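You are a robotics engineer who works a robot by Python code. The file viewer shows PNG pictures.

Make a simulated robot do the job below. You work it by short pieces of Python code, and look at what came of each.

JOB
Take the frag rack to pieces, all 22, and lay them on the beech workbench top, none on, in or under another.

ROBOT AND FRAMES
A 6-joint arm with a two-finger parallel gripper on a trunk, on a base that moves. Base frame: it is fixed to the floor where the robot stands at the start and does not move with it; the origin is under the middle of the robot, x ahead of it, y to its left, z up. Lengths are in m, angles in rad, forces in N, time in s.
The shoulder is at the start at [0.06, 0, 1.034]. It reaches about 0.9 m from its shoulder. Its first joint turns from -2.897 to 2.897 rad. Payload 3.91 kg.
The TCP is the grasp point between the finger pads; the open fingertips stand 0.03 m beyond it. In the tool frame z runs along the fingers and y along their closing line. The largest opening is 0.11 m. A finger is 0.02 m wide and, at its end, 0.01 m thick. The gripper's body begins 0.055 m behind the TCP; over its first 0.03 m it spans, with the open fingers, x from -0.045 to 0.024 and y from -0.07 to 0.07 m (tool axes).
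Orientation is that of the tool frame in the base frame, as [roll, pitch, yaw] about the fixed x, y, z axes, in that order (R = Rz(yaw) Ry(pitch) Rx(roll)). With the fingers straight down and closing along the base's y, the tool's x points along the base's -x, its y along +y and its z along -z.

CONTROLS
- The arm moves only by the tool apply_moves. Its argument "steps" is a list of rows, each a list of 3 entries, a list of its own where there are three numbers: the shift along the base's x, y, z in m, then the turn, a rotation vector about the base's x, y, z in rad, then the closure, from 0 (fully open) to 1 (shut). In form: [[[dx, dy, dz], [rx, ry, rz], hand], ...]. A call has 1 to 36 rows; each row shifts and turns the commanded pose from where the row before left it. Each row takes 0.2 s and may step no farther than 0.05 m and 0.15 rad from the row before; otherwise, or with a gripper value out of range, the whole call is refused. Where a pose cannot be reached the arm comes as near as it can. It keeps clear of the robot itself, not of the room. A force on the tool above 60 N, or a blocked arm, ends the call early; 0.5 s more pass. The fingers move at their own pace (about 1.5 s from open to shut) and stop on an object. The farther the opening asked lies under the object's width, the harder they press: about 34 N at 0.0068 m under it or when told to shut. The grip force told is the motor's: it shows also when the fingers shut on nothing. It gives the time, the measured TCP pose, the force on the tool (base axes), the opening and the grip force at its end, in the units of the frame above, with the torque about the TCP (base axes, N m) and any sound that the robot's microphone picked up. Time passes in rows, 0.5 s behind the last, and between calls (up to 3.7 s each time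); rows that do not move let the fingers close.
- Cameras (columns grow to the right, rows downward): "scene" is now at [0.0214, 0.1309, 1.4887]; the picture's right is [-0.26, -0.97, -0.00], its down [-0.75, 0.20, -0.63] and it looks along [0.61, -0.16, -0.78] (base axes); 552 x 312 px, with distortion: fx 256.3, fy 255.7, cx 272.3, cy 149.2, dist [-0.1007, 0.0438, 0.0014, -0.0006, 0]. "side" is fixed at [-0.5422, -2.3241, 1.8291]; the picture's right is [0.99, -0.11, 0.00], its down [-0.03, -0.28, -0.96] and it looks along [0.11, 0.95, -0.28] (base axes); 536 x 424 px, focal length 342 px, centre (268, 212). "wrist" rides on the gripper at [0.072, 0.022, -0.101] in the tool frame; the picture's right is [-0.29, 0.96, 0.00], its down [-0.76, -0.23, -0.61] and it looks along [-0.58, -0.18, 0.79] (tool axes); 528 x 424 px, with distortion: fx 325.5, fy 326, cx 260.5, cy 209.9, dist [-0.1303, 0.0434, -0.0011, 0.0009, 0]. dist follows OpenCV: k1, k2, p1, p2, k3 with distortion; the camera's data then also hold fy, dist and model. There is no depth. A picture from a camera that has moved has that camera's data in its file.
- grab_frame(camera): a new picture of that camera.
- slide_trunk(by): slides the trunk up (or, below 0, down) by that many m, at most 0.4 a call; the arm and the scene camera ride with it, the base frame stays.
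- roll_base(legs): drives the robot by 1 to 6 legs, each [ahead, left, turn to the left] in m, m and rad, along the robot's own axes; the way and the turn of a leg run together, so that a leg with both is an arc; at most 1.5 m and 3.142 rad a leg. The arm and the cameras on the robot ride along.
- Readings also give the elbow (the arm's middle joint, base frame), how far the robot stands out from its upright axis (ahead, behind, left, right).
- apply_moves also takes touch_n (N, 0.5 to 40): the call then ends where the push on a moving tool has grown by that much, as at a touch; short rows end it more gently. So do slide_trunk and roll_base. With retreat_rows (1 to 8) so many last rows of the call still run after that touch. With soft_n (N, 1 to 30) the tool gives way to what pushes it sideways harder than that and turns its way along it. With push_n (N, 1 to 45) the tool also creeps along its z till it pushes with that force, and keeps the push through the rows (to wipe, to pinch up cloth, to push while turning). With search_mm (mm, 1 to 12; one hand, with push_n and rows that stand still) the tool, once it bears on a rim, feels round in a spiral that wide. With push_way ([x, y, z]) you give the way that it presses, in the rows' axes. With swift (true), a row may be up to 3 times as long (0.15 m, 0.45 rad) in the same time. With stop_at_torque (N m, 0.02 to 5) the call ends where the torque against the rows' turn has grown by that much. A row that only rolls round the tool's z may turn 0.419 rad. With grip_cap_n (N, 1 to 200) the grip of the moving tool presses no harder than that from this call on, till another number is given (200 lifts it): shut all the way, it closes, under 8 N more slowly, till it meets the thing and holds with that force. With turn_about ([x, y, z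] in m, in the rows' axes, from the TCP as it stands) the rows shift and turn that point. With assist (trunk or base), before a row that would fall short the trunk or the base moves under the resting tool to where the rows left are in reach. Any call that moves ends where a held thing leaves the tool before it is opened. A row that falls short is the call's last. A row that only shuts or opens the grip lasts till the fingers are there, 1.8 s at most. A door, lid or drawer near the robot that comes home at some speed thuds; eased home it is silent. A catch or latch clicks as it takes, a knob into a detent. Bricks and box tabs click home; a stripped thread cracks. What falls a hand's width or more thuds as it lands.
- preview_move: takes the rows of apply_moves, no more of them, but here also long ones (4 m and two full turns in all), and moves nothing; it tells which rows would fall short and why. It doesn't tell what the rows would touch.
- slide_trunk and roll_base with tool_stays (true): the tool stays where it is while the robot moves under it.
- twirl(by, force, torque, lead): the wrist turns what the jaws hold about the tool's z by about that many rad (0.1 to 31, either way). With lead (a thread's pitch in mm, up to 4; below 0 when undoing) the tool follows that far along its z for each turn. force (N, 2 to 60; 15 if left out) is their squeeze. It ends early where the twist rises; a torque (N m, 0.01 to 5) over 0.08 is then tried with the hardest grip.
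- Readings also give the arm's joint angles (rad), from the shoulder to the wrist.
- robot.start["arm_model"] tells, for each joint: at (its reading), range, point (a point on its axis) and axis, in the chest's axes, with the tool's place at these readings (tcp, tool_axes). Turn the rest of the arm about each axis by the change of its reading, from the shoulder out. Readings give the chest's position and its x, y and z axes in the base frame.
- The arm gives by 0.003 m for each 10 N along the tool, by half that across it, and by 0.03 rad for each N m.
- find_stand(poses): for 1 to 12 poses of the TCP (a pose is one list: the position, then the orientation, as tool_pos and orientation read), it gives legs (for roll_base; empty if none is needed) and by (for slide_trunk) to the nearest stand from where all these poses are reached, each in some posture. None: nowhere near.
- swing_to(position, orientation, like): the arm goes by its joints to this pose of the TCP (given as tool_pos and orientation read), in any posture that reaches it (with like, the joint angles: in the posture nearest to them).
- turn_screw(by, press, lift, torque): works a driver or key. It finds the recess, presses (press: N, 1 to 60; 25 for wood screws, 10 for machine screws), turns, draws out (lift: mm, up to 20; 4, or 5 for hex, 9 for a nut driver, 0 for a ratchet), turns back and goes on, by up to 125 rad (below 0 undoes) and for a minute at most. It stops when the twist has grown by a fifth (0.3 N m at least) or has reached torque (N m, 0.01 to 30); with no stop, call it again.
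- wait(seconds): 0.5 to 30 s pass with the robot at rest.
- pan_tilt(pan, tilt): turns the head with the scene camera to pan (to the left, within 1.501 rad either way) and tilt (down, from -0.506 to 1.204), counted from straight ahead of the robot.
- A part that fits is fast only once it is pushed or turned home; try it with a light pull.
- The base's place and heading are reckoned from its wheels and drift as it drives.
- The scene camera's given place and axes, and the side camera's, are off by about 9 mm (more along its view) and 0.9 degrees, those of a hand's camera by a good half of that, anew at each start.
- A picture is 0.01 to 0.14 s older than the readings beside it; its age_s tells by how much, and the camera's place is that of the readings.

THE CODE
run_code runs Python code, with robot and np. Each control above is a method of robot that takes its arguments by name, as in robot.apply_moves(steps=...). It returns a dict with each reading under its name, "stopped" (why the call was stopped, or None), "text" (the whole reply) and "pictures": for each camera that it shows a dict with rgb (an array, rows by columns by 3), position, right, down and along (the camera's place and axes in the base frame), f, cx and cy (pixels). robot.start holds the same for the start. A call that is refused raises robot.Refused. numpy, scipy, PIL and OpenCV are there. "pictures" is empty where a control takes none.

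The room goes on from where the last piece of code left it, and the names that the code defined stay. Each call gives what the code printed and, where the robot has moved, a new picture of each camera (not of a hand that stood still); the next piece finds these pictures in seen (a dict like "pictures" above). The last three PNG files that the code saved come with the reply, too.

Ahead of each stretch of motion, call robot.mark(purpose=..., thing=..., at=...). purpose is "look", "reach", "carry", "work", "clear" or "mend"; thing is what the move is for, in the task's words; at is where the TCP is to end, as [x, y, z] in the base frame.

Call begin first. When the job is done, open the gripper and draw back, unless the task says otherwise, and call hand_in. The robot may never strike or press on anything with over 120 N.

Request:
begin()

```text
The code runs in /workdir/runs/start0.
t: 0.0
tool_pos: [0.2805, -0.3418, 1.085]
orientation: [3.14, 0.001, -3.141]
ft_force: [0.6, -0.7, 0.8]
ft_torque: [0.03, -0.01, 0.0]
grip_width: 0.1101
finger_force: 0.1
joint angles: [0.998, 0.314, 0.0, 1.466, 0.0, 1.361, -0.998]
elbow: [0.1051, -0.0728, 1.3861]
trunk travel left (down, up): [-0.474, 0.116]
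robot x, y, heading: [0.0013, -0.0003, -0.002]
stands out: [0.334, 0.296, 0.296, 0.412]
chest position: [0.0009, -0.0006, 1.0324]
chest axes: [[1.0, 0.0, -0.0002], [0.0, 1.0, 0.0002], [0.0002, -0.0002, 1.0]]
head pan, tilt: [-0.26, 0.892]
at 0 s; pictures: scene, wrist, side
```

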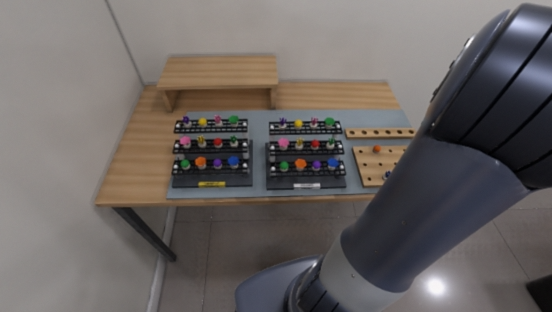

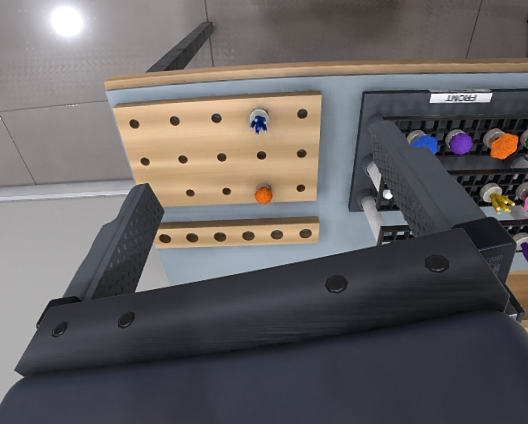

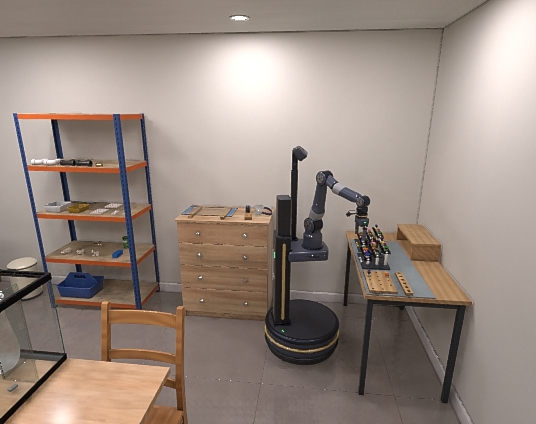

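```python
from PIL import Image
import cv2, os
print(os.getcwd())
st=robot.start
print(st.keys())
for k,v in st.items():
    if k not in('pictures',): print(k, v)
for c,p in st['pictures'].items():
    print(c,{k:v for k,v in p.items() if k!='rgb'})
def up(rgb,box=None,s=4,name='a.png'):
    im=Image.fromarray(rgb)
    if box: im=im.crop(box)
    im=im.resize((int(im.width*s),int(im.height*s)),Image.BICUBIC); im.save(name)
P=st['pictures']
up(P['scene']['rgb'],(150,90,430,210),5,'a.png')
up(P['wrist']['rgb'],None,2.5,'b.png')
up(P['side']['rgb'],(300,180,480,330),6,'c.png')
```

```text
/workdir/runs/start0
dict_keys(['stopped', 'text', 't', 'tool_pos', 'orientation', 'ft_force', 'ft_torque', 'grip_width', 'finger_force', 'joint angles', 'elbow', 'trunk travel left (down, up)', 'robot x, y, heading', 'stands out', 'chest position', 'chest axes', 'head pan, tilt', 'pictures', 'arm_model'])
stopped None
text t: 0.0
tool_pos: [0.2805, -0.3418, 1.085]
orientation: [3.14, 0.001, -3.141]
ft_force: [0.6, -0.7, 0.8]
ft_torque: [0.03, -0.01, 0.0]
grip_width: 0.1101
finger_force: 0.1
joint angles: [0.998, 0.314, 0.0, 1.466, 0.0, 1.361, -0.998]
elbow: [0.1051, -0.0728, 1.3861]
trunk travel left (down, up): [-0.474, 0.116]
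robot x, y, heading: [0.0013, -0.0003, -0.002]
stands out: [0.334, 0.296, 0.296, 0.412]
chest position: [0.0009, -0.0006, 1.0324]
chest axes: [[1.0, 0.0, -0.0002], [0.0, 1.0, 0.0002], [0.0002, -0.0002, 1.0]]
head pan, tilt: [-0.26, 0.892]
t 0.0
tool_pos [0.2805, -0.3418, 1.085]
orientation [3.14, 0.001, -3.141]
ft_force [0.6, -0.7, 0.8]
ft_torque [0.03, -0.01, 0.0]
grip_width 0.1101
finger_force 0.1
joint angles [0.998, 0.314, 0.0, 1.466, 0.0, 1.361, -0.998]
elbow [0.1051, -0.0728, 1.3861]
trunk travel left (down, up) [-0.474, 0.116]
robot x, y, heading [0.0013, -0.0003, -0.002]
stands out [0.334, 0.296, 0.296, 0.412]
chest position [0.0009, -0.0006, 1.0324]
chest axes [[1.0, 0.0, -0.0002], [0.0, 1.0, 0.0002], [0.0002, -0.0002, 1.0]]
head pan, tilt [-0.26, 0.892]
arm_model {'at': [0.99833, 0.31486, 0.0, 1.46643, 0.0, 1.36066, -0.99833], 'range': [[-2.86234, 2.86234], [-1.46608, 2.05949], [0.0, 0.0], [0.03491, 2.6529], [-2.86234, 2.86234], [-2.00713, 2.00713], [-3.00197, 3.00197]], 'point': [[0.0599, 0.0002, -0.1655], [0.0598, 0.0002, 0.0002], [0.0781, -0.0282, 0.104], [0.1054, -0.0704, 0.3556], [0.159, -0.1536, 0.3038], [0.28, -0.3414, 0.2562], [0.28, -0.3414, 0.1862]], 'axis': [[0.0002, -0.0002, -1.0], [0.8406, 0.5417, 0.0], [0.0, 0.0, 0.0], [0.8406, 0.5417, 0.0], [0.5298, -0.8221, -0.2086], [0.8406, 0.5417, 0.0], [0.0, -0.0001, -1.0]], 'slides': [False, False, False, False, False, False, False], 'tcp': [0.28, -0.3414, 0.0512], 'tool_axes': [[-1.0, 0.0, 0.0], [0.0, 1.0, -0.0001], [0.0, -0.0001, -1.0]]}
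scene {'position': array([0.0214, 0.1309, 1.4887]), 'right': array([-2.575e-01, -9.663e-01, -2.000e-04]), 'down': array([-0.7521,  0.2005, -0.6278]), 'along': array([ 0.6067, -0.1615, -0.7783]), 'f': 256.3, 'cx': 272.3, 'cy': 149.2, 'fy': 255.7, 'dist': array([-0.1007,  0.0438,  0.0014, -0.0006,  0.    ]), 'model': 'radial', 'age_s': 0.05}
wrist {'position': array([ 0.2078, -0.3208,  1.1848]), 'right': array([0.289 , 0.9574, 0.0016]), 'down': array([ 0.7601, -0.2306,  0.6075]), 'along': array([ 0.5819, -0.1744, -0.7944]), 'f': 325.5, 'cx': 260.5, 'cy': 209.9, 'fy': 326.0, 'dist': array([-0.1303,  0.0434, -0.0011,  0.0009,  0.    ]), 'model': 'radial', 'age_s': 0.023}
side {'position': array([-0.5422, -2.3241,  1.8291]), 'right': array([ 0.9934, -0.1147,  0.    ]), 'down': array([-0.0318, -0.2759, -0.9607]), 'along': array([ 0.1102,  0.9543, -0.2777]), 'f': 342.4, 'cx': 268.0, 'cy': 212.0, 'age_s': 0.034}
at 0 s; pictures: a.png, b.png, c.png
```

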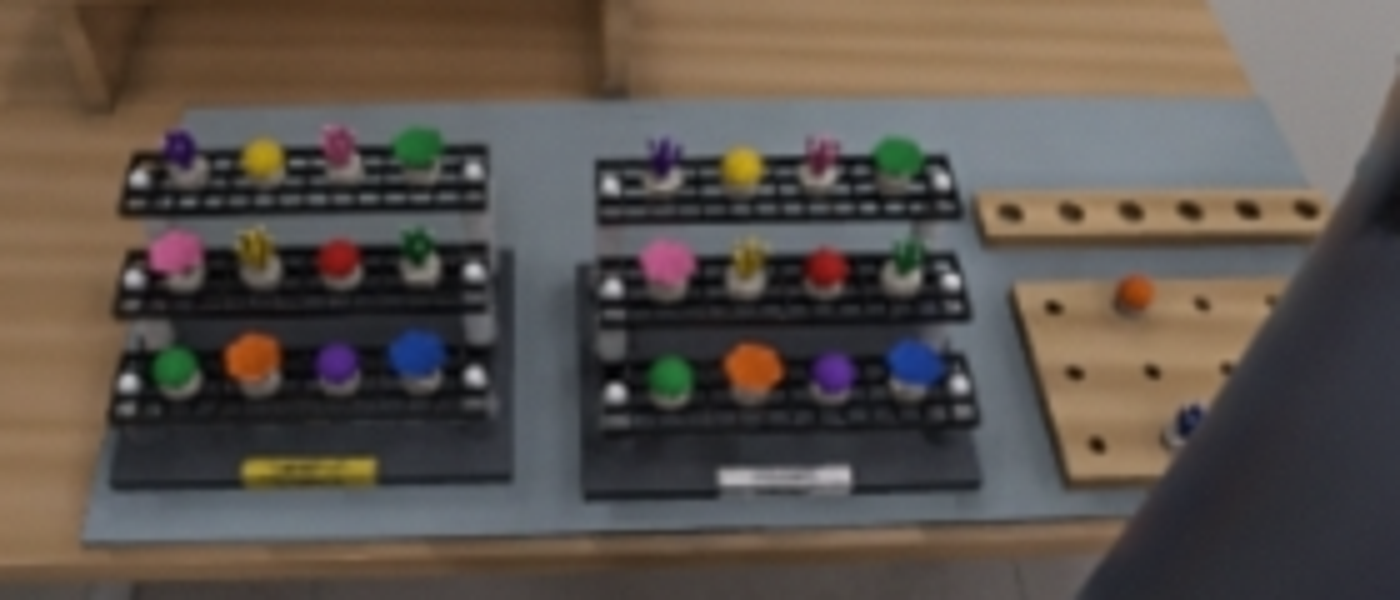

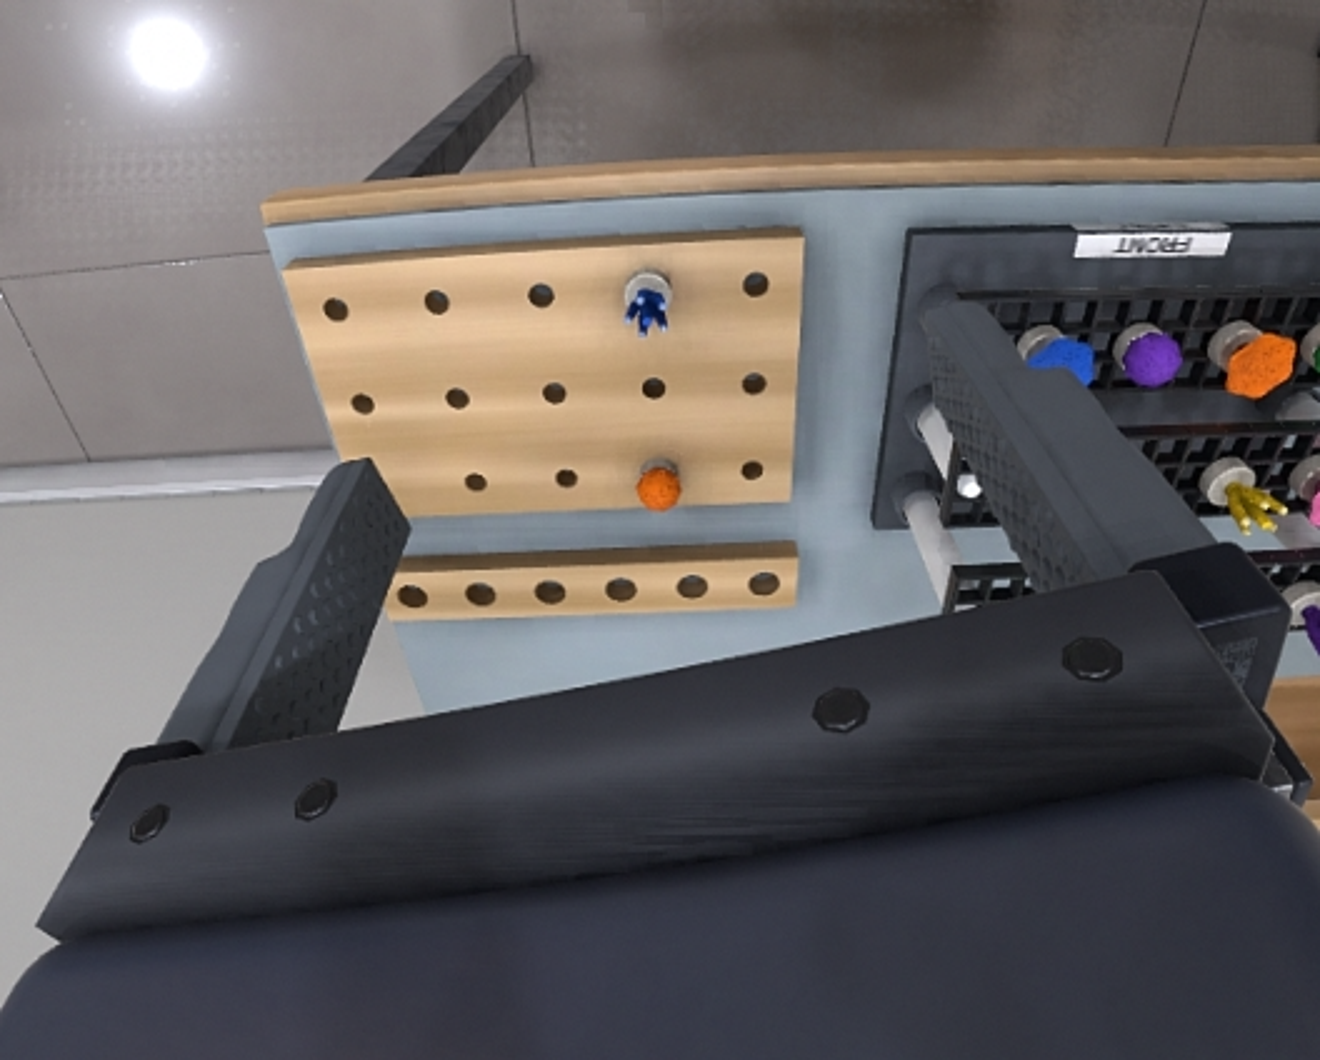

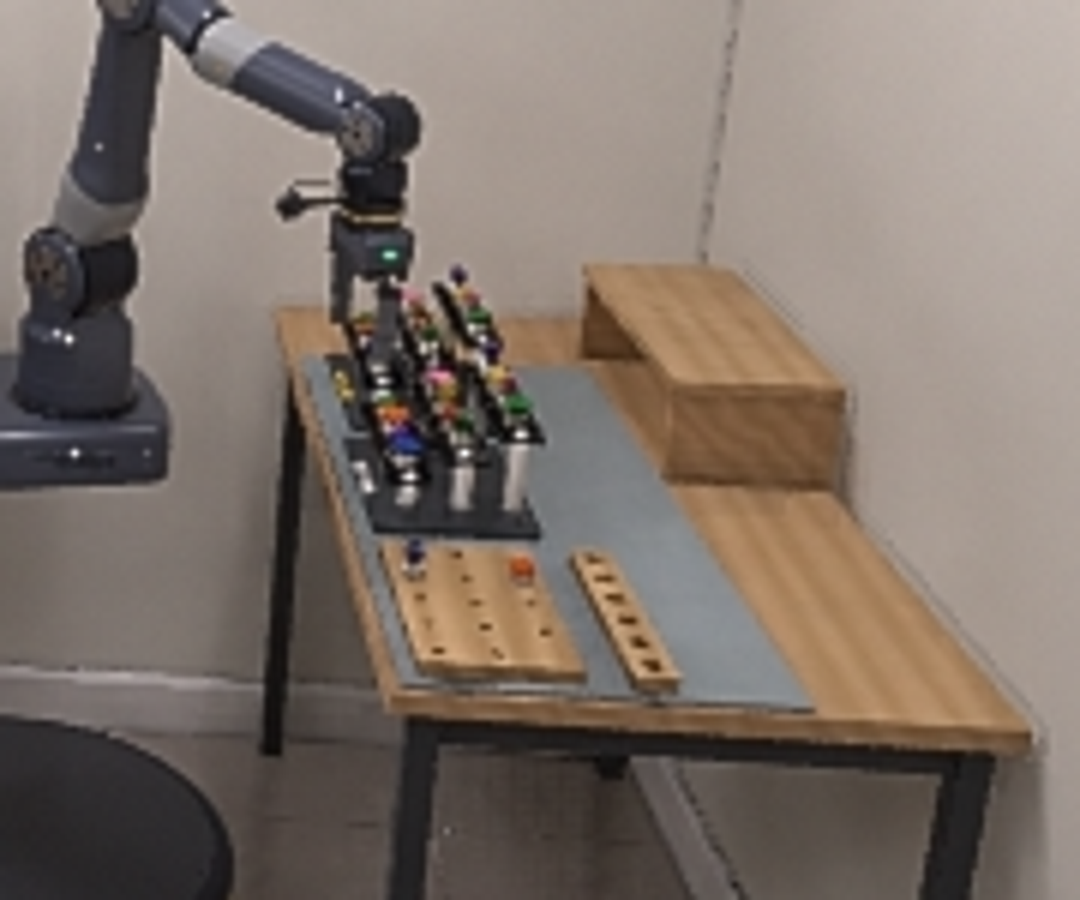

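```python
from scipy.spatial.transform import Rotation as Rot
def K_of(p): return np.array([[p['f'],0,p['cx']],[0,p.get('fy',p['f']),p['cy']],[0,0,1.]])
def D_of(p): return np.array(p.get('dist',np.zeros(5)),float)
def Rc(p):
    R=np.array([p['right'],p['down'],p['along']],float)
    u,s,vt=np.linalg.svd(R); return u@vt
def ray(p,uv):
    uv=np.array(uv,float).reshape(-1,1,2)
    n=cv2.undistortPointsIter(uv,K_of(p),D_of(p),None,None,(cv2.TERM_CRITERIA_COUNT|cv2.TERM_CRITERIA_EPS,50,1e-9)).reshape(-1,2)
    d=np.c_[n,np.ones(len(n))]@Rc(p)
    return d/np.linalg.norm(d,axis=1,keepdims=True)
def onz(p,uv,z):
    d=ray(p,uv); o=np.array(p['position'])
    r=o+d*((z-o[2])/d[:,2])[:,None]
    return r[0] if len(r)==1 else r
def proj(p,X):
    X=np.array(X,float).reshape(-1,3)
    Xc=(X-np.array(p['position']))@Rc(p).T
    uv,_=cv2.projectPoints(Xc,np.zeros(3),np.zeros(3),K_of(p),D_of(p))
    uv=uv.reshape(-1,2)
    return uv[0] if len(uv)==1 else uv
def tri(obs):
    A=np.zeros((3,3));b=np.zeros(3)
    for p,uv in obs:
        d=ray(p,uv)[0];M=np.eye(3)-np.outer(d,d);A+=M;b+=M@np.array(p['position'])
    X=np.linalg.solve(A,b)
    return X,[np.round(proj(p,X)-np.array(uv),1) for p,uv in obs]
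np.set_printoptions(precision=4,suppress=True,linewidth=160)
S0,W0,D0=P['scene'],P['wrist'],P['side']
def sc(x,y): return (150+x/5-0.5,90+y/5-0.5)
def wr(x,y): return (x/2.5-0.5,y/2.5-0.5)
def sd(x,y): return (300+x/6-0.5,180+y/6-0.5)
print('hole',tri([(S0,sc(1097,444)),(W0,wr(756,284))]))
print('hole',tri([(S0,sc(1074,373)),(W0,wr(754,383))]))
print('hole',tri([(S0,sc(1053,307)),(W0,wr(752,470))]))
print('phole',tri([(S0,sc(1010,212)),(W0,wr(763,583))]))
print('phole',tri([(S0,sc(1306,209)),(W0,wr(412,595))]))
print('orange',tri([(S0,sc(1135,293)),(W0,wr(659,489)),(D0,sd(522,568))]))
print('purple',tri([(S0,sc(834,373)),(W0,wr(1152,360))]))
print('basecorner',tri([(S0,sc(981,482)),(W0,wr(908,231))]))
print('table corner',tri([(D0,sd(390,700)),(W0,wr(264,222))]))
up(S0['rgb'],None,3,'a.png')
up(D0['rgb'],None,2.5,'b.png')
```

```text
hole (array([ 0.386 , -0.3123,  0.7465]), [array([0.4, 0.7]), array([0.7, 1.8])])
hole (array([ 0.448 , -0.3274,  0.7423]), [array([0.2, 0.6]), array([0.4, 1.4])])
hole (array([ 0.5105, -0.3428,  0.7393]), [array([0.1, 0.4]), array([0.2, 0.8])])
phole (array([ 0.6118, -0.3569,  0.736 ]), [array([0. , 0.2]), array([0. , 0.4])])
phole (array([ 0.5782, -0.6374,  0.6975]), [array([0. , 0.5]), array([0.1, 1. ])])
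orange (array([ 0.4662, -0.3796,  0.8048]), [array([ 3.6, -1. ]), array([9.9, 0.1]), array([-0.1,  1. ])])
purple (array([ 0.4453, -0.1276,  0.8226]), [array([-0. , -0.1]), array([-0. , -0.2])])
basecorner (array([ 0.3825, -0.224 ,  0.7397]), [array([0.4, 0.9]), array([0.8, 2.2])])
table corner (array([ 0.2591, -0.549 ,  0.762 ]), [array([ 1.1, -0.2]), array([-0.8, -5.1])])
at 0 s; pictures: a.png, b.png
```

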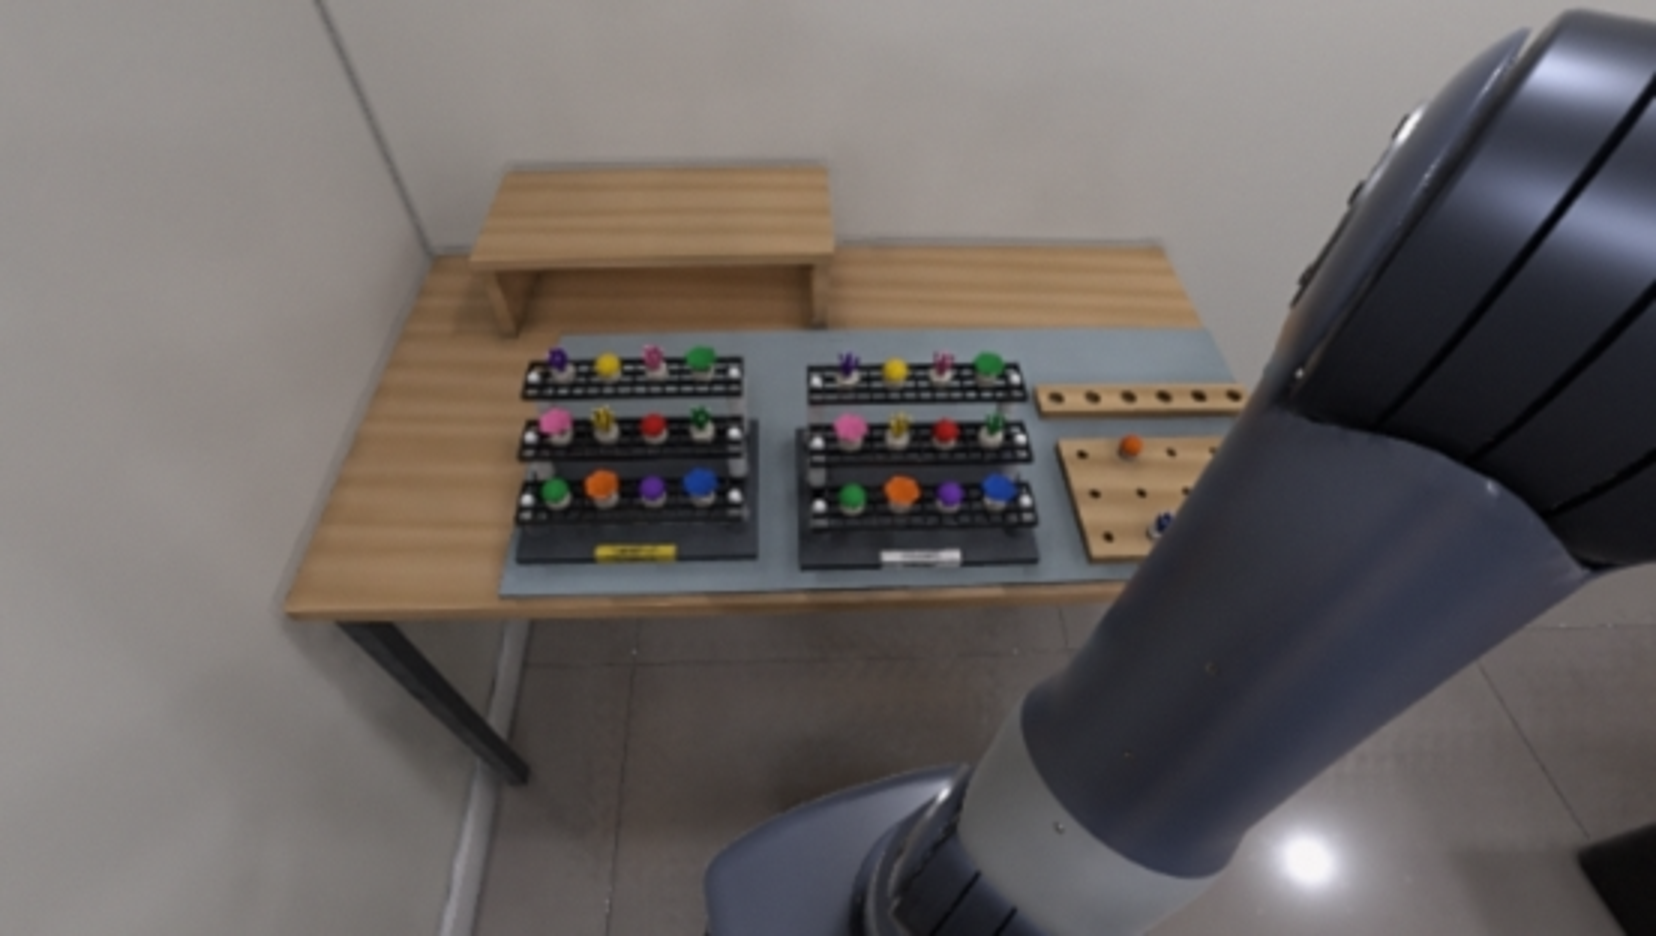

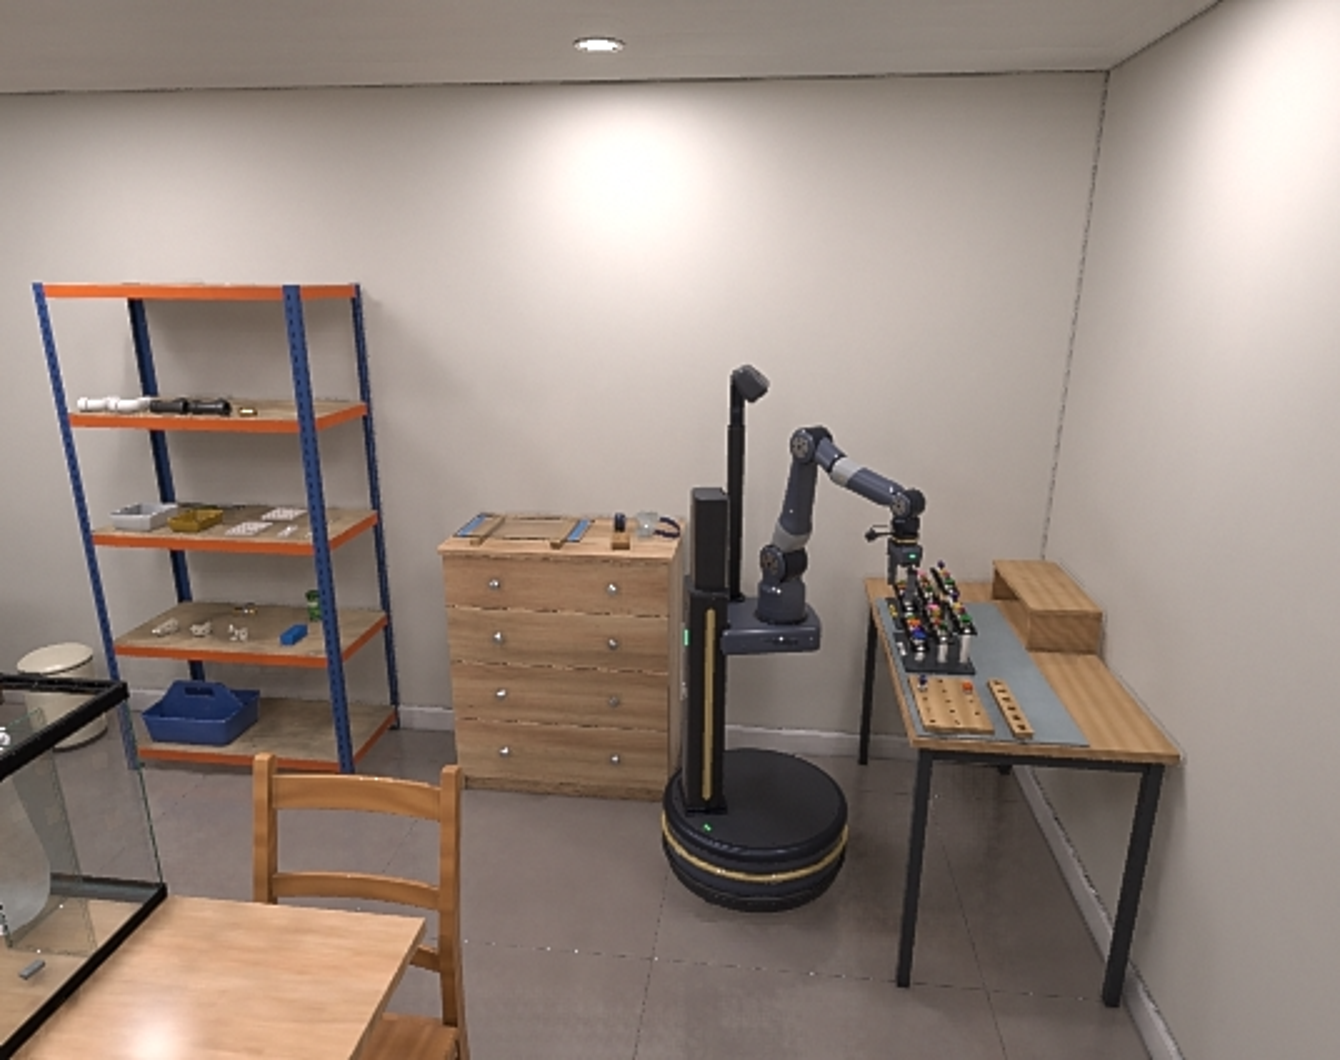

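```python
def ortho(p,z,xr,yr,res=0.001,name=None,grid=0.1):
    xs=np.arange(xr[1],xr[0],-res); ys=np.arange(yr[1],yr[0],-res)
    X,Y=np.meshgrid(xs,ys,indexing='ij')
    pts=np.c_[X.ravel(),Y.ravel(),np.full(X.size,z)]
    Xc=(pts-np.array(p['position']))@Rc(p).T
    xn=Xc[:,0]/Xc[:,2];yn=Xc[:,1]/Xc[:,2];r2=xn*xn+yn*yn
    k1,k2,p1,p2,k3=D_of(p);K=K_of(p)
    f=1+k1*r2+k2*r2*r2
    u=K[0,0]*(xn*f+2*p1*xn*yn+p2*(r2+2*xn*xn))+K[0,2]; v=K[1,1]*(yn*f+p1*(r2+2*yn*yn)+2*p2*xn*yn)+K[1,2]
    u[Xc[:,2]<0.01]=-10
    im=cv2.remap(p['rgb'],u.reshape(X.shape).astype('f4'),v.reshape(X.shape).astype('f4'),cv2.INTER_CUBIC)
    if grid:
        ov=im.copy()
        for x in np.arange(np.ceil(xr[0]/grid)*grid,xr[1],grid):
            r=int(round((xr[1]-x)/res));cv2.line(ov,(0,r),(im.shape[1],r),(255,255,0),1);cv2.putText(im,'%.2f'%x,(2,r-2),0,0.45,(255,0,0),1);cv2.putText(ov,'%.2f'%x,(2,r-2),0,0.45,(255,0,0),1)
        for y in np.arange(np.ceil(yr[0]/grid)*grid,yr[1],grid):
            c=int(round((yr[1]-y)/res));cv2.line(ov,(c,0),(c,im.shape[0]),(255,255,0),1);cv2.putText(im,'%.2f'%y,(c+2,12),0,0.45,(255,0,0),1);cv2.putText(ov,'%.2f'%y,(c+2,12),0,0.45,(255,0,0),1)
        im=cv2.addWeighted(im,0.7,ov,0.3,0)
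    if name: Image.fromarray(im).save(name)
    return im
ortho(S0,0.755,(0.2,1.15),(-0.9,0.65),0.001,'a.png')
ortho(W0,0.755,(0.2,0.8),(-0.7,0.05),0.0007,'b.png')
for n,uv in dict(fl=(288,605),bl=(433,255),br=(1163,247),matfl=(500,596),matbl=(562,336),matbr=(1200,327)).items():
    print(n,onz(S0,(uv[0]/3-.5,uv[1]/3-.5),0.755))
for n,uv in dict(fr=(390,700),br=(1030,735),fl=(275,312),matbr=(815,708),matfr=(398,688)).items():
    print(n,onz(D0,sd(*uv),0.755))
```

```text
fl [0.5314 0.5947 0.755 ]
bl [1.139  0.4709 0.755 ]
br [ 0.8561 -0.6663  0.755 ]
matfl [0.4848 0.3632 0.755 ]
matbl [0.8856 0.2755 0.755 ]
matbr [ 0.6716 -0.6153  0.755 ]
fr [ 0.257  -0.5386  0.755 ]
br [ 0.8582 -0.6756  0.755 ]
fl [0.533 0.625 0.755]
matbr [ 0.6775 -0.603   0.755 ]
matfr [ 0.2744 -0.5164  0.755 ]
at 0 s; pictures: a.png, b.png
```

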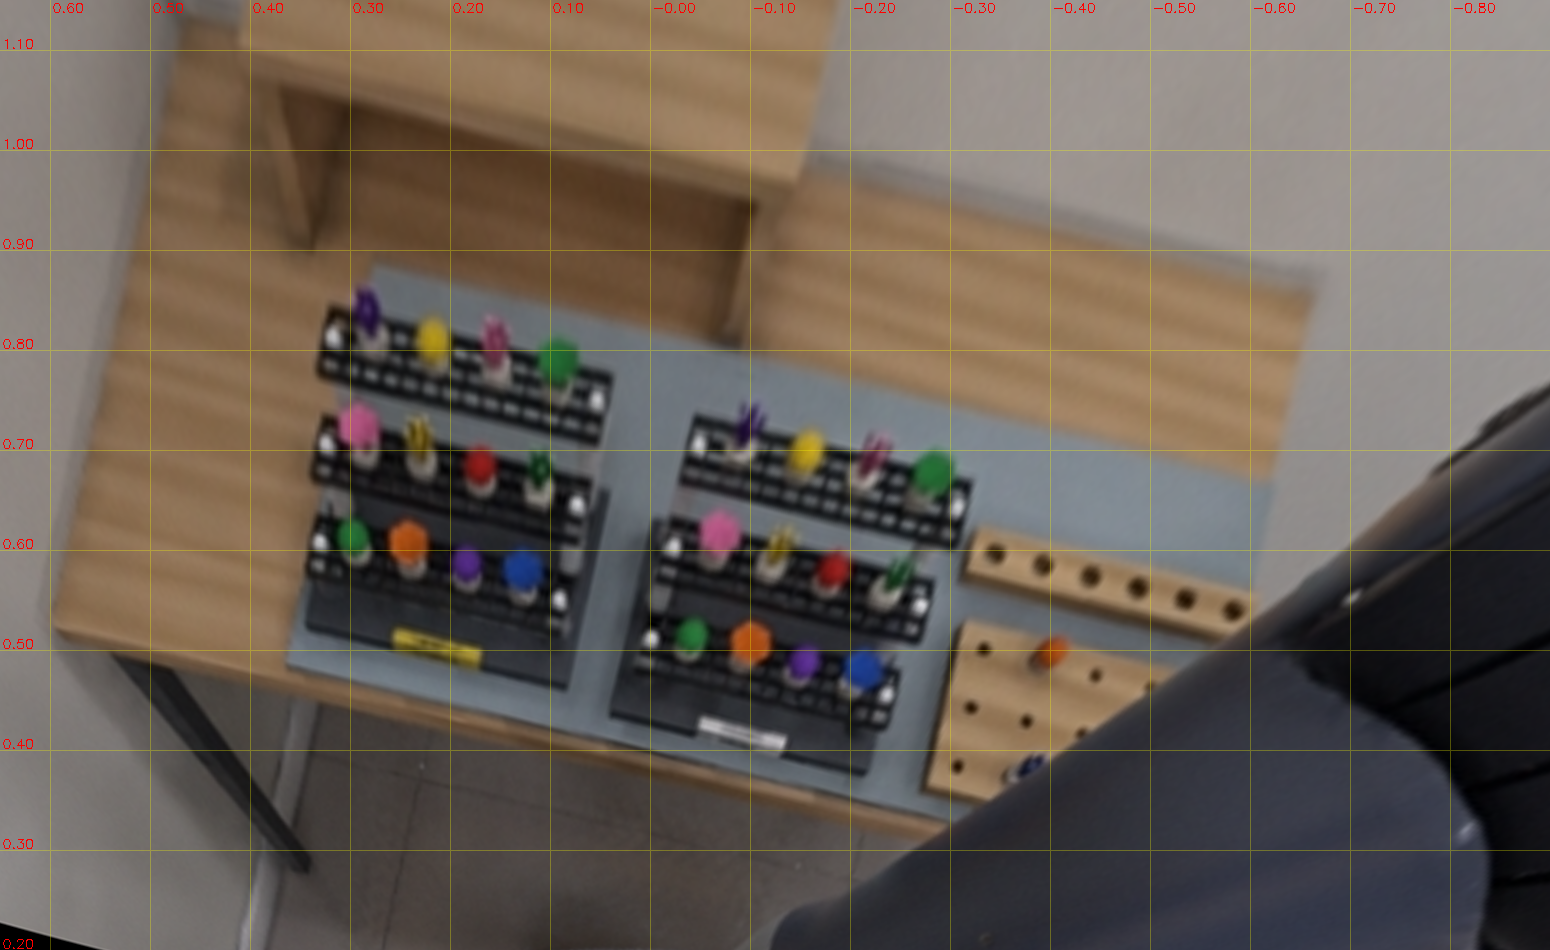

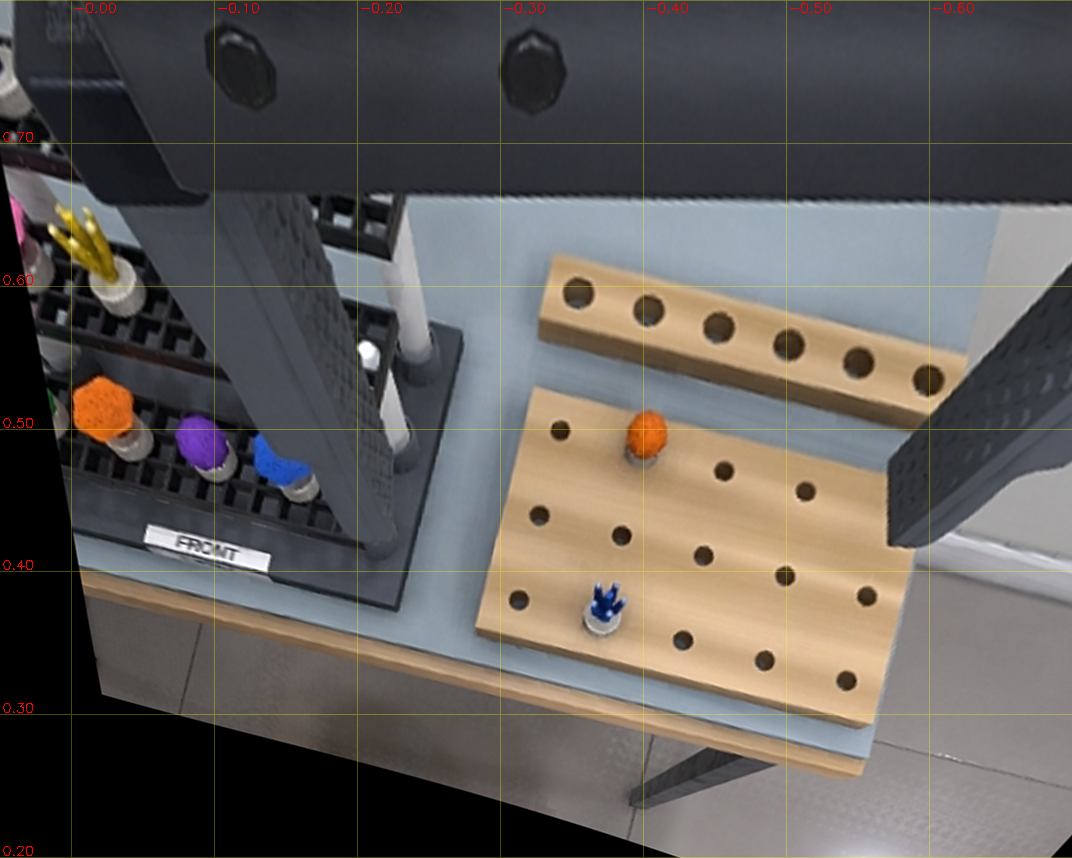

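```python
TO=np.array([0.257,-0.540]); TY=np.radians(-13.6)
def T2B(u,v,z=None):
    c,s=np.cos(TY),np.sin(TY); r=TO+np.array([c*u-s*v,s*u+c*v])
    return r if z is None else np.r_[r,z]
def B2T(X):
    c,s=np.cos(TY),np.sin(TY); X=np.array(X,float); d=X[...,:2]-TO
    r=np.stack([c*d[...,0]+s*d[...,1],-s*d[...,0]+c*d[...,1]],-1)
    return r if X.shape[-1]==2 else np.concatenate([r,X[...,2:]],-1)
s3=lambda x,y:(x/3-.5,y/3-.5)
for n,uv in dict(fl=(288,605),bl=(433,255),br=(1163,247),matfl=(500,596),matbl=(562,336),matbr=(1200,327),legL=(510,336),legR=(820,326),legR2=(828,326),
   b_fl=(801,570),b_fr=(1038,564),s_fl=(517,563),s_fr=(757,558)).items():
    print(n,B2T(onz(S0,s3(*uv),0.755)))
for n,uv in dict(b_bl=(797,430),s_br=(757,421)).items(): print(n,B2T(onz(S0,s3(*uv),0.765)))
print('riser FR',[B2T(a) if i==0 else a for i,a in enumerate(tri([(S0,s3(835,251)),(D0,sd(668,385))]))])
print('riser FL',[B2T(a) if i==0 else a for i,a in enumerate(tri([(S0,s3(470,262)),(D0,sd(584,265))]))])
for n,a,b in [('green top',sc(897,158),sd(517,403)),('blue',sc(914,363),sd(405,443)),('purple br',sc(663,155),sd(487,350))]:
    X,e=tri([(S0,a),(D0,b)]);print(n,B2T(X),e)
print('robot',B2T([0,0]),B2T([0.06,0]))
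def ony(p,uv,y):
    d=ray(p,uv)[0];o=np.array(p['position']);return o+d*(y-o[1])/d[1]
for uv in [(820,625),(820,650),(722,655),(722,630),(783,565),(847,830),(663,830)]:
    print(uv,ony(D0,(uv[0]/2.5-.5,uv[1]/2.5-.5),-0.05))
up(D0['rgb'],(250,160,400,380),5,'a.png')
fr=[robot.grab_frame(camera='scene') for i in range(6)]
print(fr[0].keys())
```

```text
fl [-0.0001  1.1674  0.755 ]
bl [0.6196 1.19   0.755 ]
br [0.6119 0.0182 0.755 ]
matfl [0.009  0.9315 0.755 ]
matbl [0.4193 0.9404 0.755 ]
matbr [0.4207 0.0243 0.755 ]
legL [0.4222 1.0161 0.755 ]
legR [0.4289 0.5758 0.755 ]
legR2 [0.4286 0.5645 0.755 ]
b_fl [0.0358 0.606  0.755 ]
b_fr [0.0362 0.3446 0.755 ]
s_fl [0.05   0.9216 0.755 ]
s_fr [0.052  0.6544 0.755 ]
b_bl [0.2278 0.6091 0.765 ]
s_br [0.2437 0.6589 0.765 ]
riser FR [array([0.4031, 0.5577, 0.9017]), [array([0. , 0.3]), array([ 0.1, -0.1])]]
riser FL [array([0.4051, 1.0193, 0.9034]), [array([-0.2, -1. ]), array([-0.3,  0.4])]]
green top [0.1858 0.4057 0.9233] [array([-0.2, -1.6]), array([-0.6,  0.5])]
blue [0.0635 0.4058 0.8681] [array([-0.1, -1. ]), array([-0.4,  0.2])]
purple br [0.1789 0.5541 0.9345] [array([-0.2, -1.4]), array([-0.5,  0.4])]
robot [-0.3768  0.4644] [-0.3185  0.4785]
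(820, 625) [ 0.1604 -0.05    0.866 ]
(820, 650) [ 0.1643 -0.05    0.7862]
(722, 655) [-0.1301 -0.05    0.7853]
(722, 630) [-0.1314 -0.05    0.8642]
(783, 565) [ 0.0423 -0.05    1.0561]
(847, 830) [ 0.2836 -0.05    0.1586]
(663, 830) [-0.3053 -0.05    0.2066]
dict_keys(['stopped', 'text', 'taken', 'pictures'])
at 0 s; pictures: a.png
```

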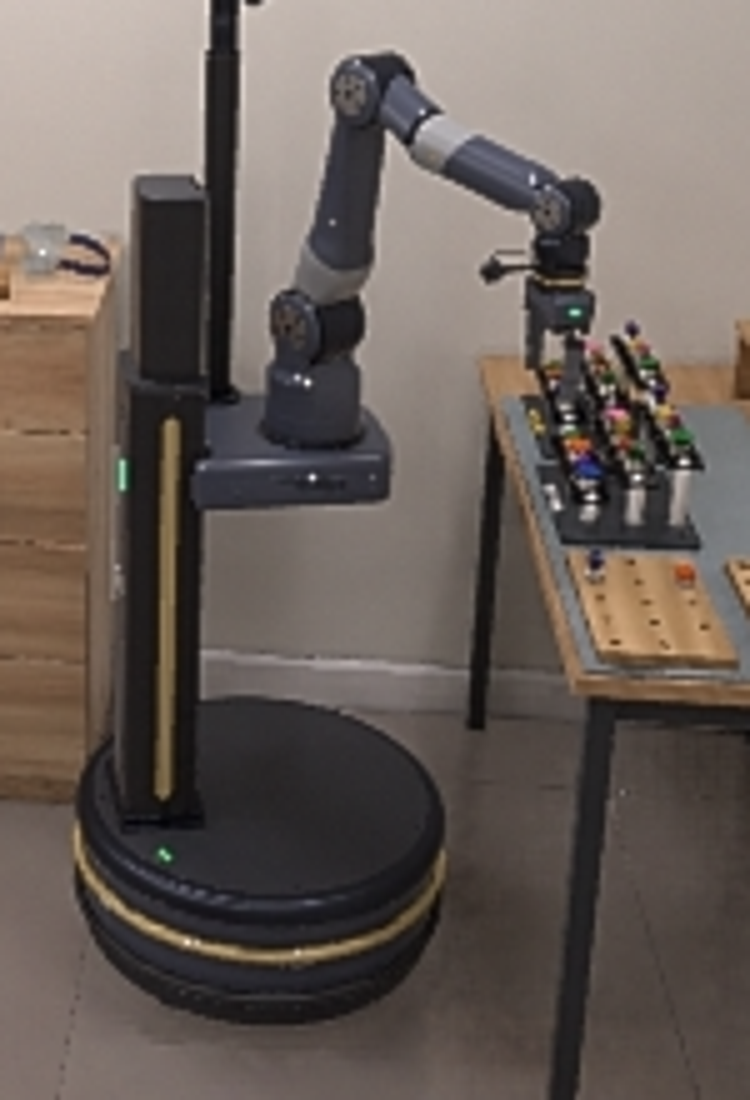

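```python
def grab(cam,n=1):
    ps=[robot.grab_frame(camera=cam)['pictures'][cam] for i in range(n)]
    p=dict(ps[-1]); p['rgb']=np.clip(np.mean([q['rgb'].astype(float) for q in ps],0)+.5,0,255).astype('u1'); return p
S1=grab('scene',10); W1=grab('wrist',6); D1=grab('side',8)
def gam(rgb,g=0.6): return (255*(rgb/255.)**g).astype('u1')
up(gam(S1['rgb']),(165,105,355,200),8,'a.png')
up(gam(W1['rgb']),(340,70,528,280),6,'b.png')
up(gam(D1['rgb']),(345,215,405,285),16,'c.png')
```

```text
at 0 s; pictures: a.png, b.png, c.png
```

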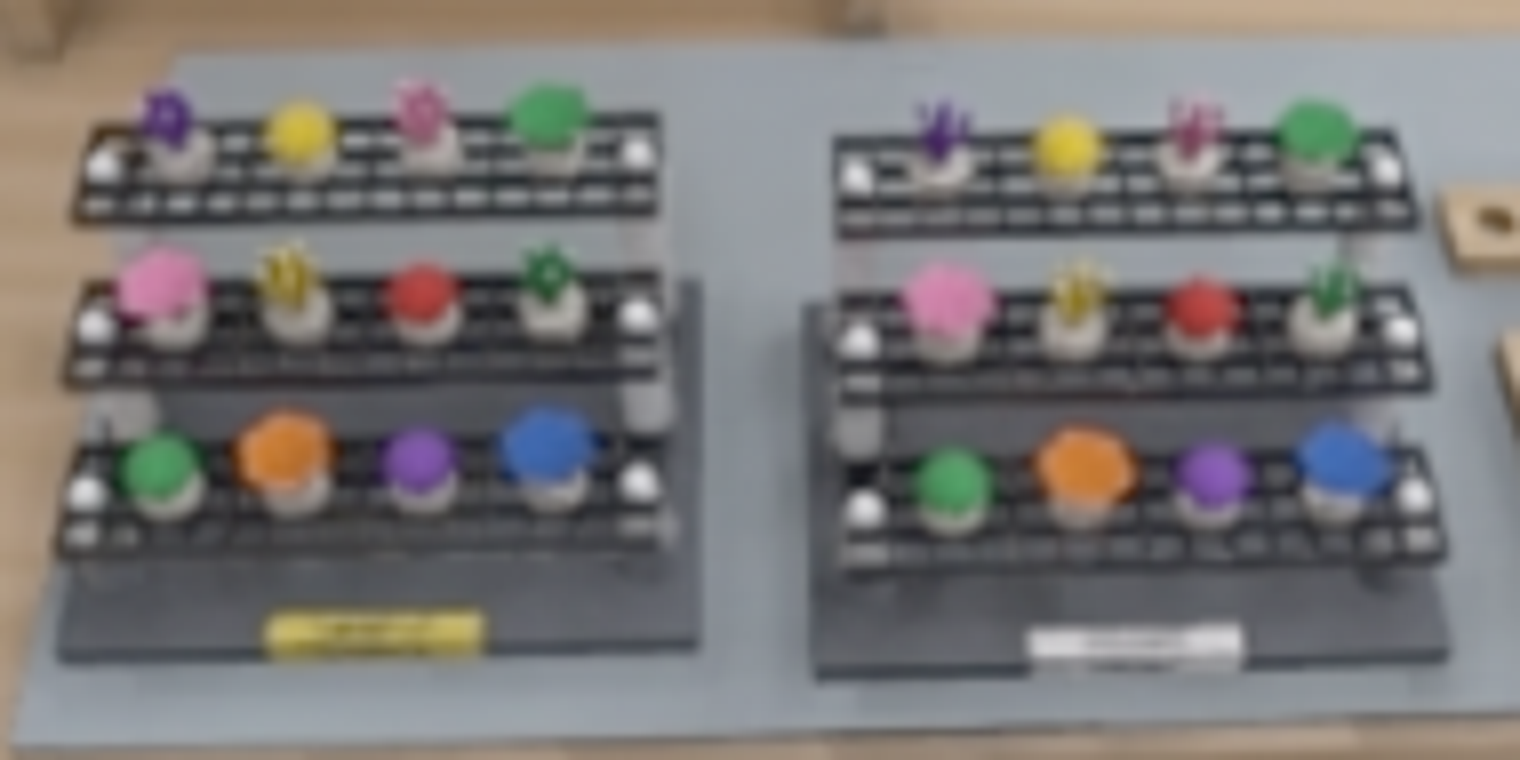

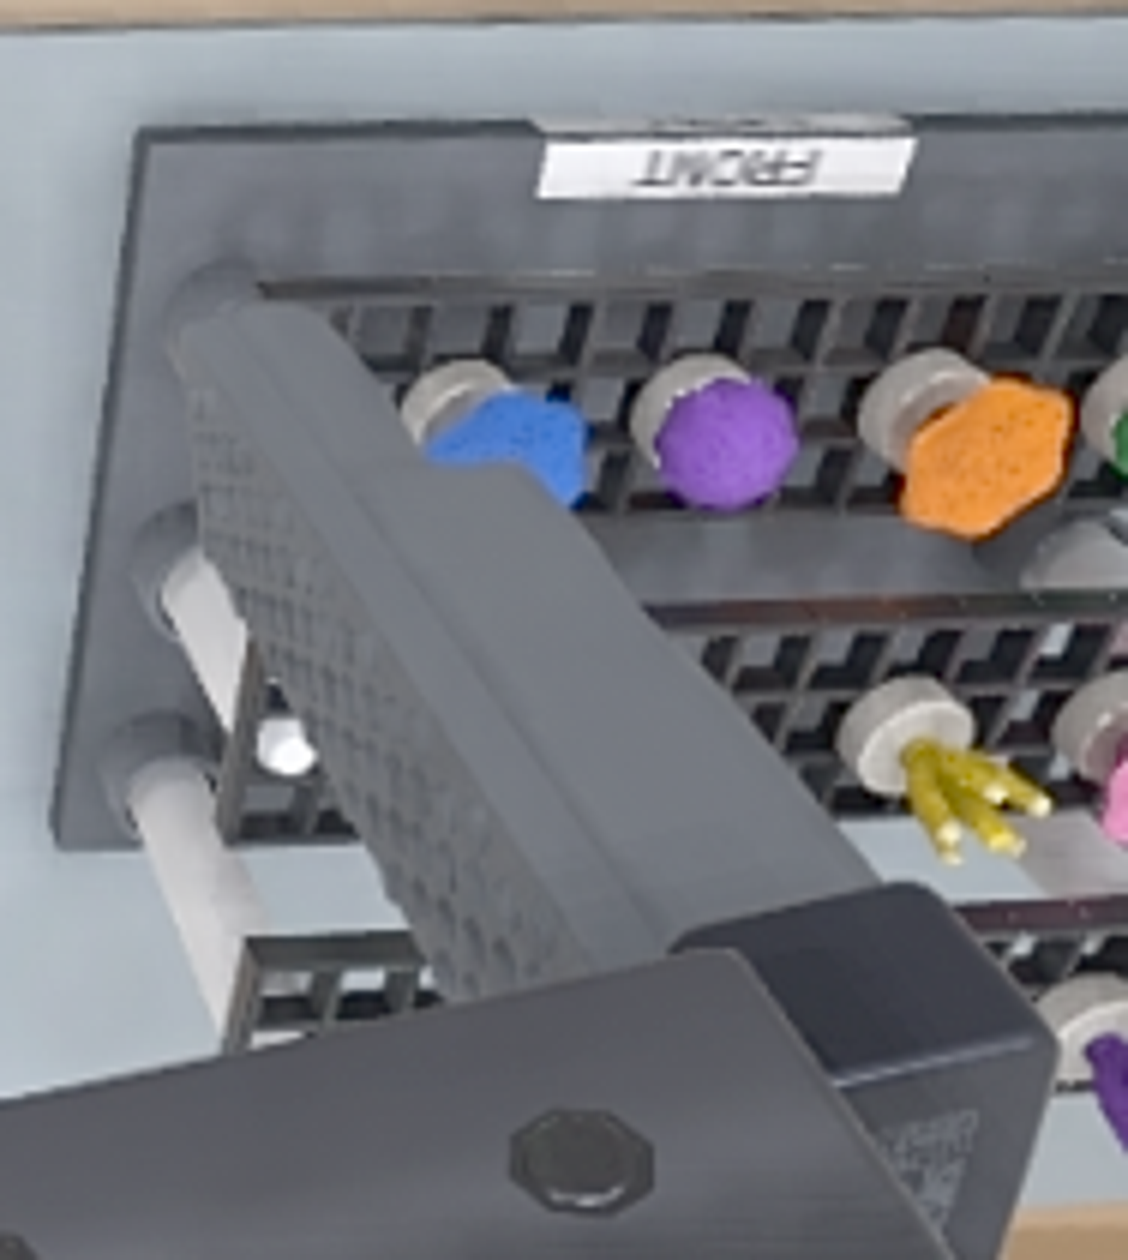

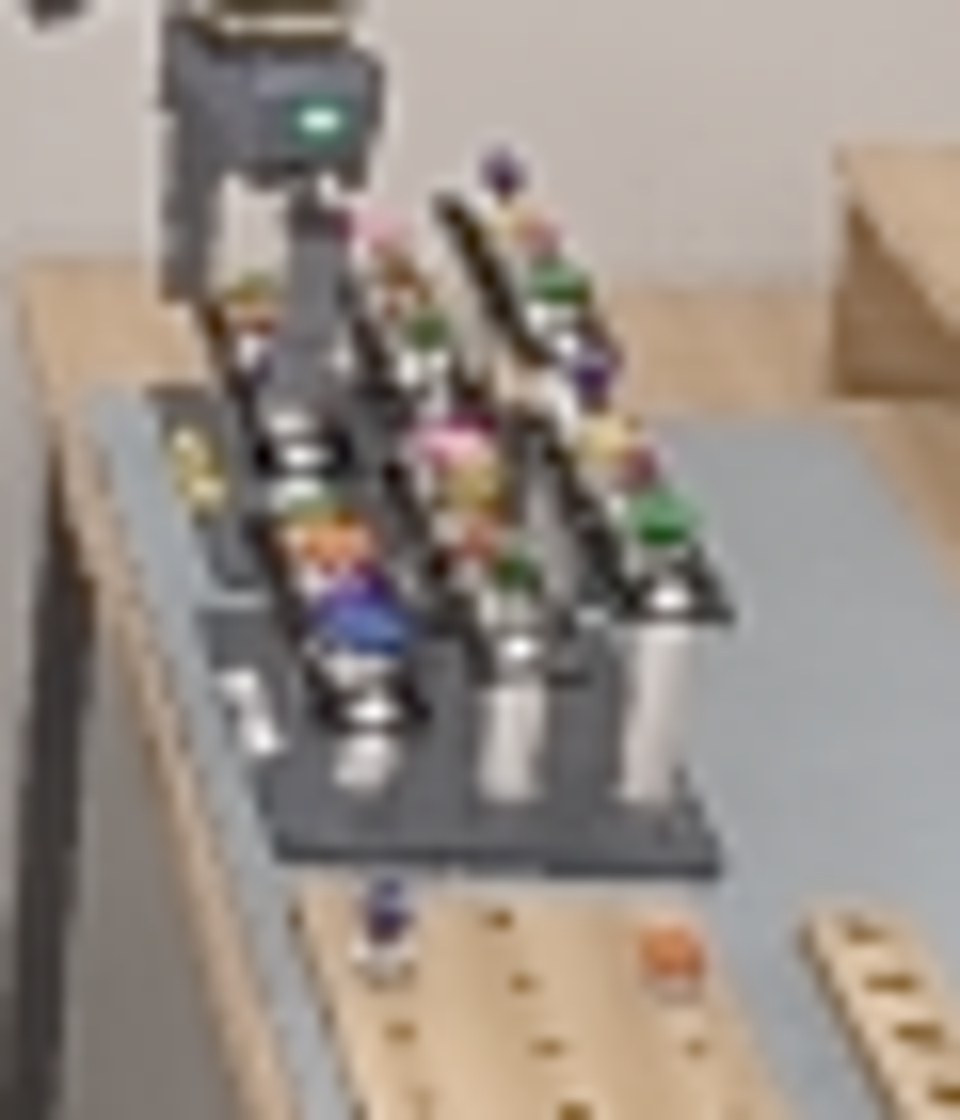

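```python
d25=lambda x,y:(x/2.5-.5,y/2.5-.5)
for n,uv in dict(chestFR=(662,801),chestFL=(455,790),legFR=(903,986),legBR=(1112,1005),legFL=(863,764),skirt=(800,757),skirt2=(420,728),backskirt=(1140,1020),backskirt2=(1020,790)).items():
    print(n,B2T(onz(D0,d25(*uv),0.0)))
print('legFL scene',B2T(onz(S0,s3(520,782),0)))
print('chest top',B2T(tri([(D0,d25(676,556)),(D0,d25(676,556))])[0]) if 0 else '')
for uv in [(705,870),(800,795),(965,765)]: print('carriage',onz(S0,s3(*uv),0.866))
AM=robot.start['arm_model']
JI=[0,1,3,4,5,6]
def fk(q,full=False):
    R=np.eye(3);t=np.zeros(3);pts=[]
    for i in JI:
        a=np.array(AM['axis'][i]);a=a/np.linalg.norm(a);p=np.array(AM['point'][i])
        pts.append(R@p+t)
        Ri=Rot.from_rotvec(a*(q[i]-AM['at'][i])).as_matrix()
        t=t+R@(p-Ri@p);R=R@Ri
    P_=R@np.array(AM['tcp'])+t; RR=R@np.array(AM['tool_axes']).T
    return (P_,RR,pts) if full else (P_,RR)
from scipy.optimize import least_squares
LO=np.array([AM['range'][i][0] for i in JI]);HI=np.array([AM['range'][i][1] for i in JI])
def ik(p,R,q0):
    def f(x):
        q=np.zeros(7);q[JI]=x;P_,RR=fk(q)
        return np.r_[P_-p,0.2*Rot.from_matrix(RR@R.T).as_rotvec()]
    r=least_squares(f,np.clip(np.array(q0)[JI],LO+1e-3,HI-1e-3),bounds=(LO,HI));q=np.zeros(7);q[JI]=r.x
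    return q,np.linalg.norm(r.fun)
def Rtool(tilt,yaw):
    # tilt>0: fingers point ahead; yaw about z
    return Rot.from_euler('z',yaw).as_matrix()@Rot.from_euler('y',-tilt).as_matrix()@np.diag([-1.,1,-1])
def test(cen,tip,tilt,yaw=0,zc=1.0324):
    R=Rtool(np.radians(tilt),np.radians(yaw));p=np.array(tip)-0.025*R[:,2]-np.r_[cen,zc]
    a=-np.arctan2(p[1],p[0]-.06)
    q,e=ik(p,R,[a,.5,0,1.3,0,1.3,-a]);pts=fk(q,True)[2]
    return np.round(q,2),round(e,4),'elbow',np.round(pts[2]+np.r_[cen,zc],2)
cen=np.array([-0.33,0.71])
for tip,tl in [((0.19,0.40,0.88),-20),((0.19,0.40,1.0),-20),((0.065,0.55,0.82),-20),((0.37,1.12,0.775),38),((0.37,1.12,0.9),38),((0.12,0.99,0.775),38),((0.04,1.06,0.76),0),((0.15,0.75,1.0),10)]:
    print(tip,tl,test(cen,tip,tl))
```

```text
chestFR [-0.727   0.8047  0.    ]
chestFL [-1.5092  0.7803  0.    ]
legFR [0.036  0.0279 0.    ]
legBR [0.575  0.0301 0.    ]
legFL [0.0305 1.1526 0.    ]
skirt [-0.2163  1.1749  0.    ]
skirt2 [-1.8279  1.2124  0.    ]
backskirt [ 0.6292 -0.0115 -0.    ]
backskirt2 [0.6001 1.0399 0.    ]
legFL scene [0.0205 1.1494 0.    ]
chest top 
carriage [0.1434 0.1847 0.866 ]
carriage [0.1778 0.104  0.866 ]
carriage [ 0.1657 -0.0277  0.866 ]
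(0.19, 0.4, 0.88) -20 (array([ 0.52,  1.1 ,  0.  ,  0.78, -0.17,  1.57, -0.5 ]), np.float64(0.0), 'elbow', array([-0.  ,  0.56,  1.23]))
(0.19, 0.4, 1.0) -20 (array([ 0.52,  0.99,  0.  ,  0.62, -0.18,  1.84, -0.54]), np.float64(0.0), 'elbow', array([-0.02,  0.57,  1.26]))
(0.065, 0.55, 0.82) -20 (array([ 0.37,  0.81,  0.  ,  1.6 , -0.14,  1.06, -0.28]), np.float64(0.0), 'elbow', array([-0.04,  0.62,  1.31]))
(0.37, 1.12, 0.775) 38 (array([-0.69,  1.4 ,  0.  ,  0.61, -0.65,  0.7 ,  1.1 ]), np.float64(0.0), 'elbow', array([0.  , 0.93, 1.13]))
(0.37, 1.12, 0.9) 38 (array([-0.69,  1.19,  0.  ,  0.63, -0.55,  0.85,  0.95]), np.float64(0.0), 'elbow', array([-0.02,  0.92,  1.19]))
(0.12, 0.99, 0.775) 38 (array([-0.84,  0.92,  0.  ,  1.82, -1.72,  0.48,  2.47]), np.float64(0.0), 'elbow', array([-0.09,  0.91,  1.28]))
(0.04, 1.06, 0.76) 0 (array([-0.85,  0.95,  0.  ,  1.51,  0.  ,  0.68,  0.84]), np.float64(0.0), 'elbow', array([-0.09,  0.92,  1.27]))
(0.15, 0.75, 1.0) 10 (array([-0.1 ,  0.32,  0.  ,  1.66, -0.02,  0.99,  0.11]), np.float64(0.0), 'elbow', array([-0.18,  0.72,  1.39]))
at 0 s; pictures: none, as the robot has not moved
```

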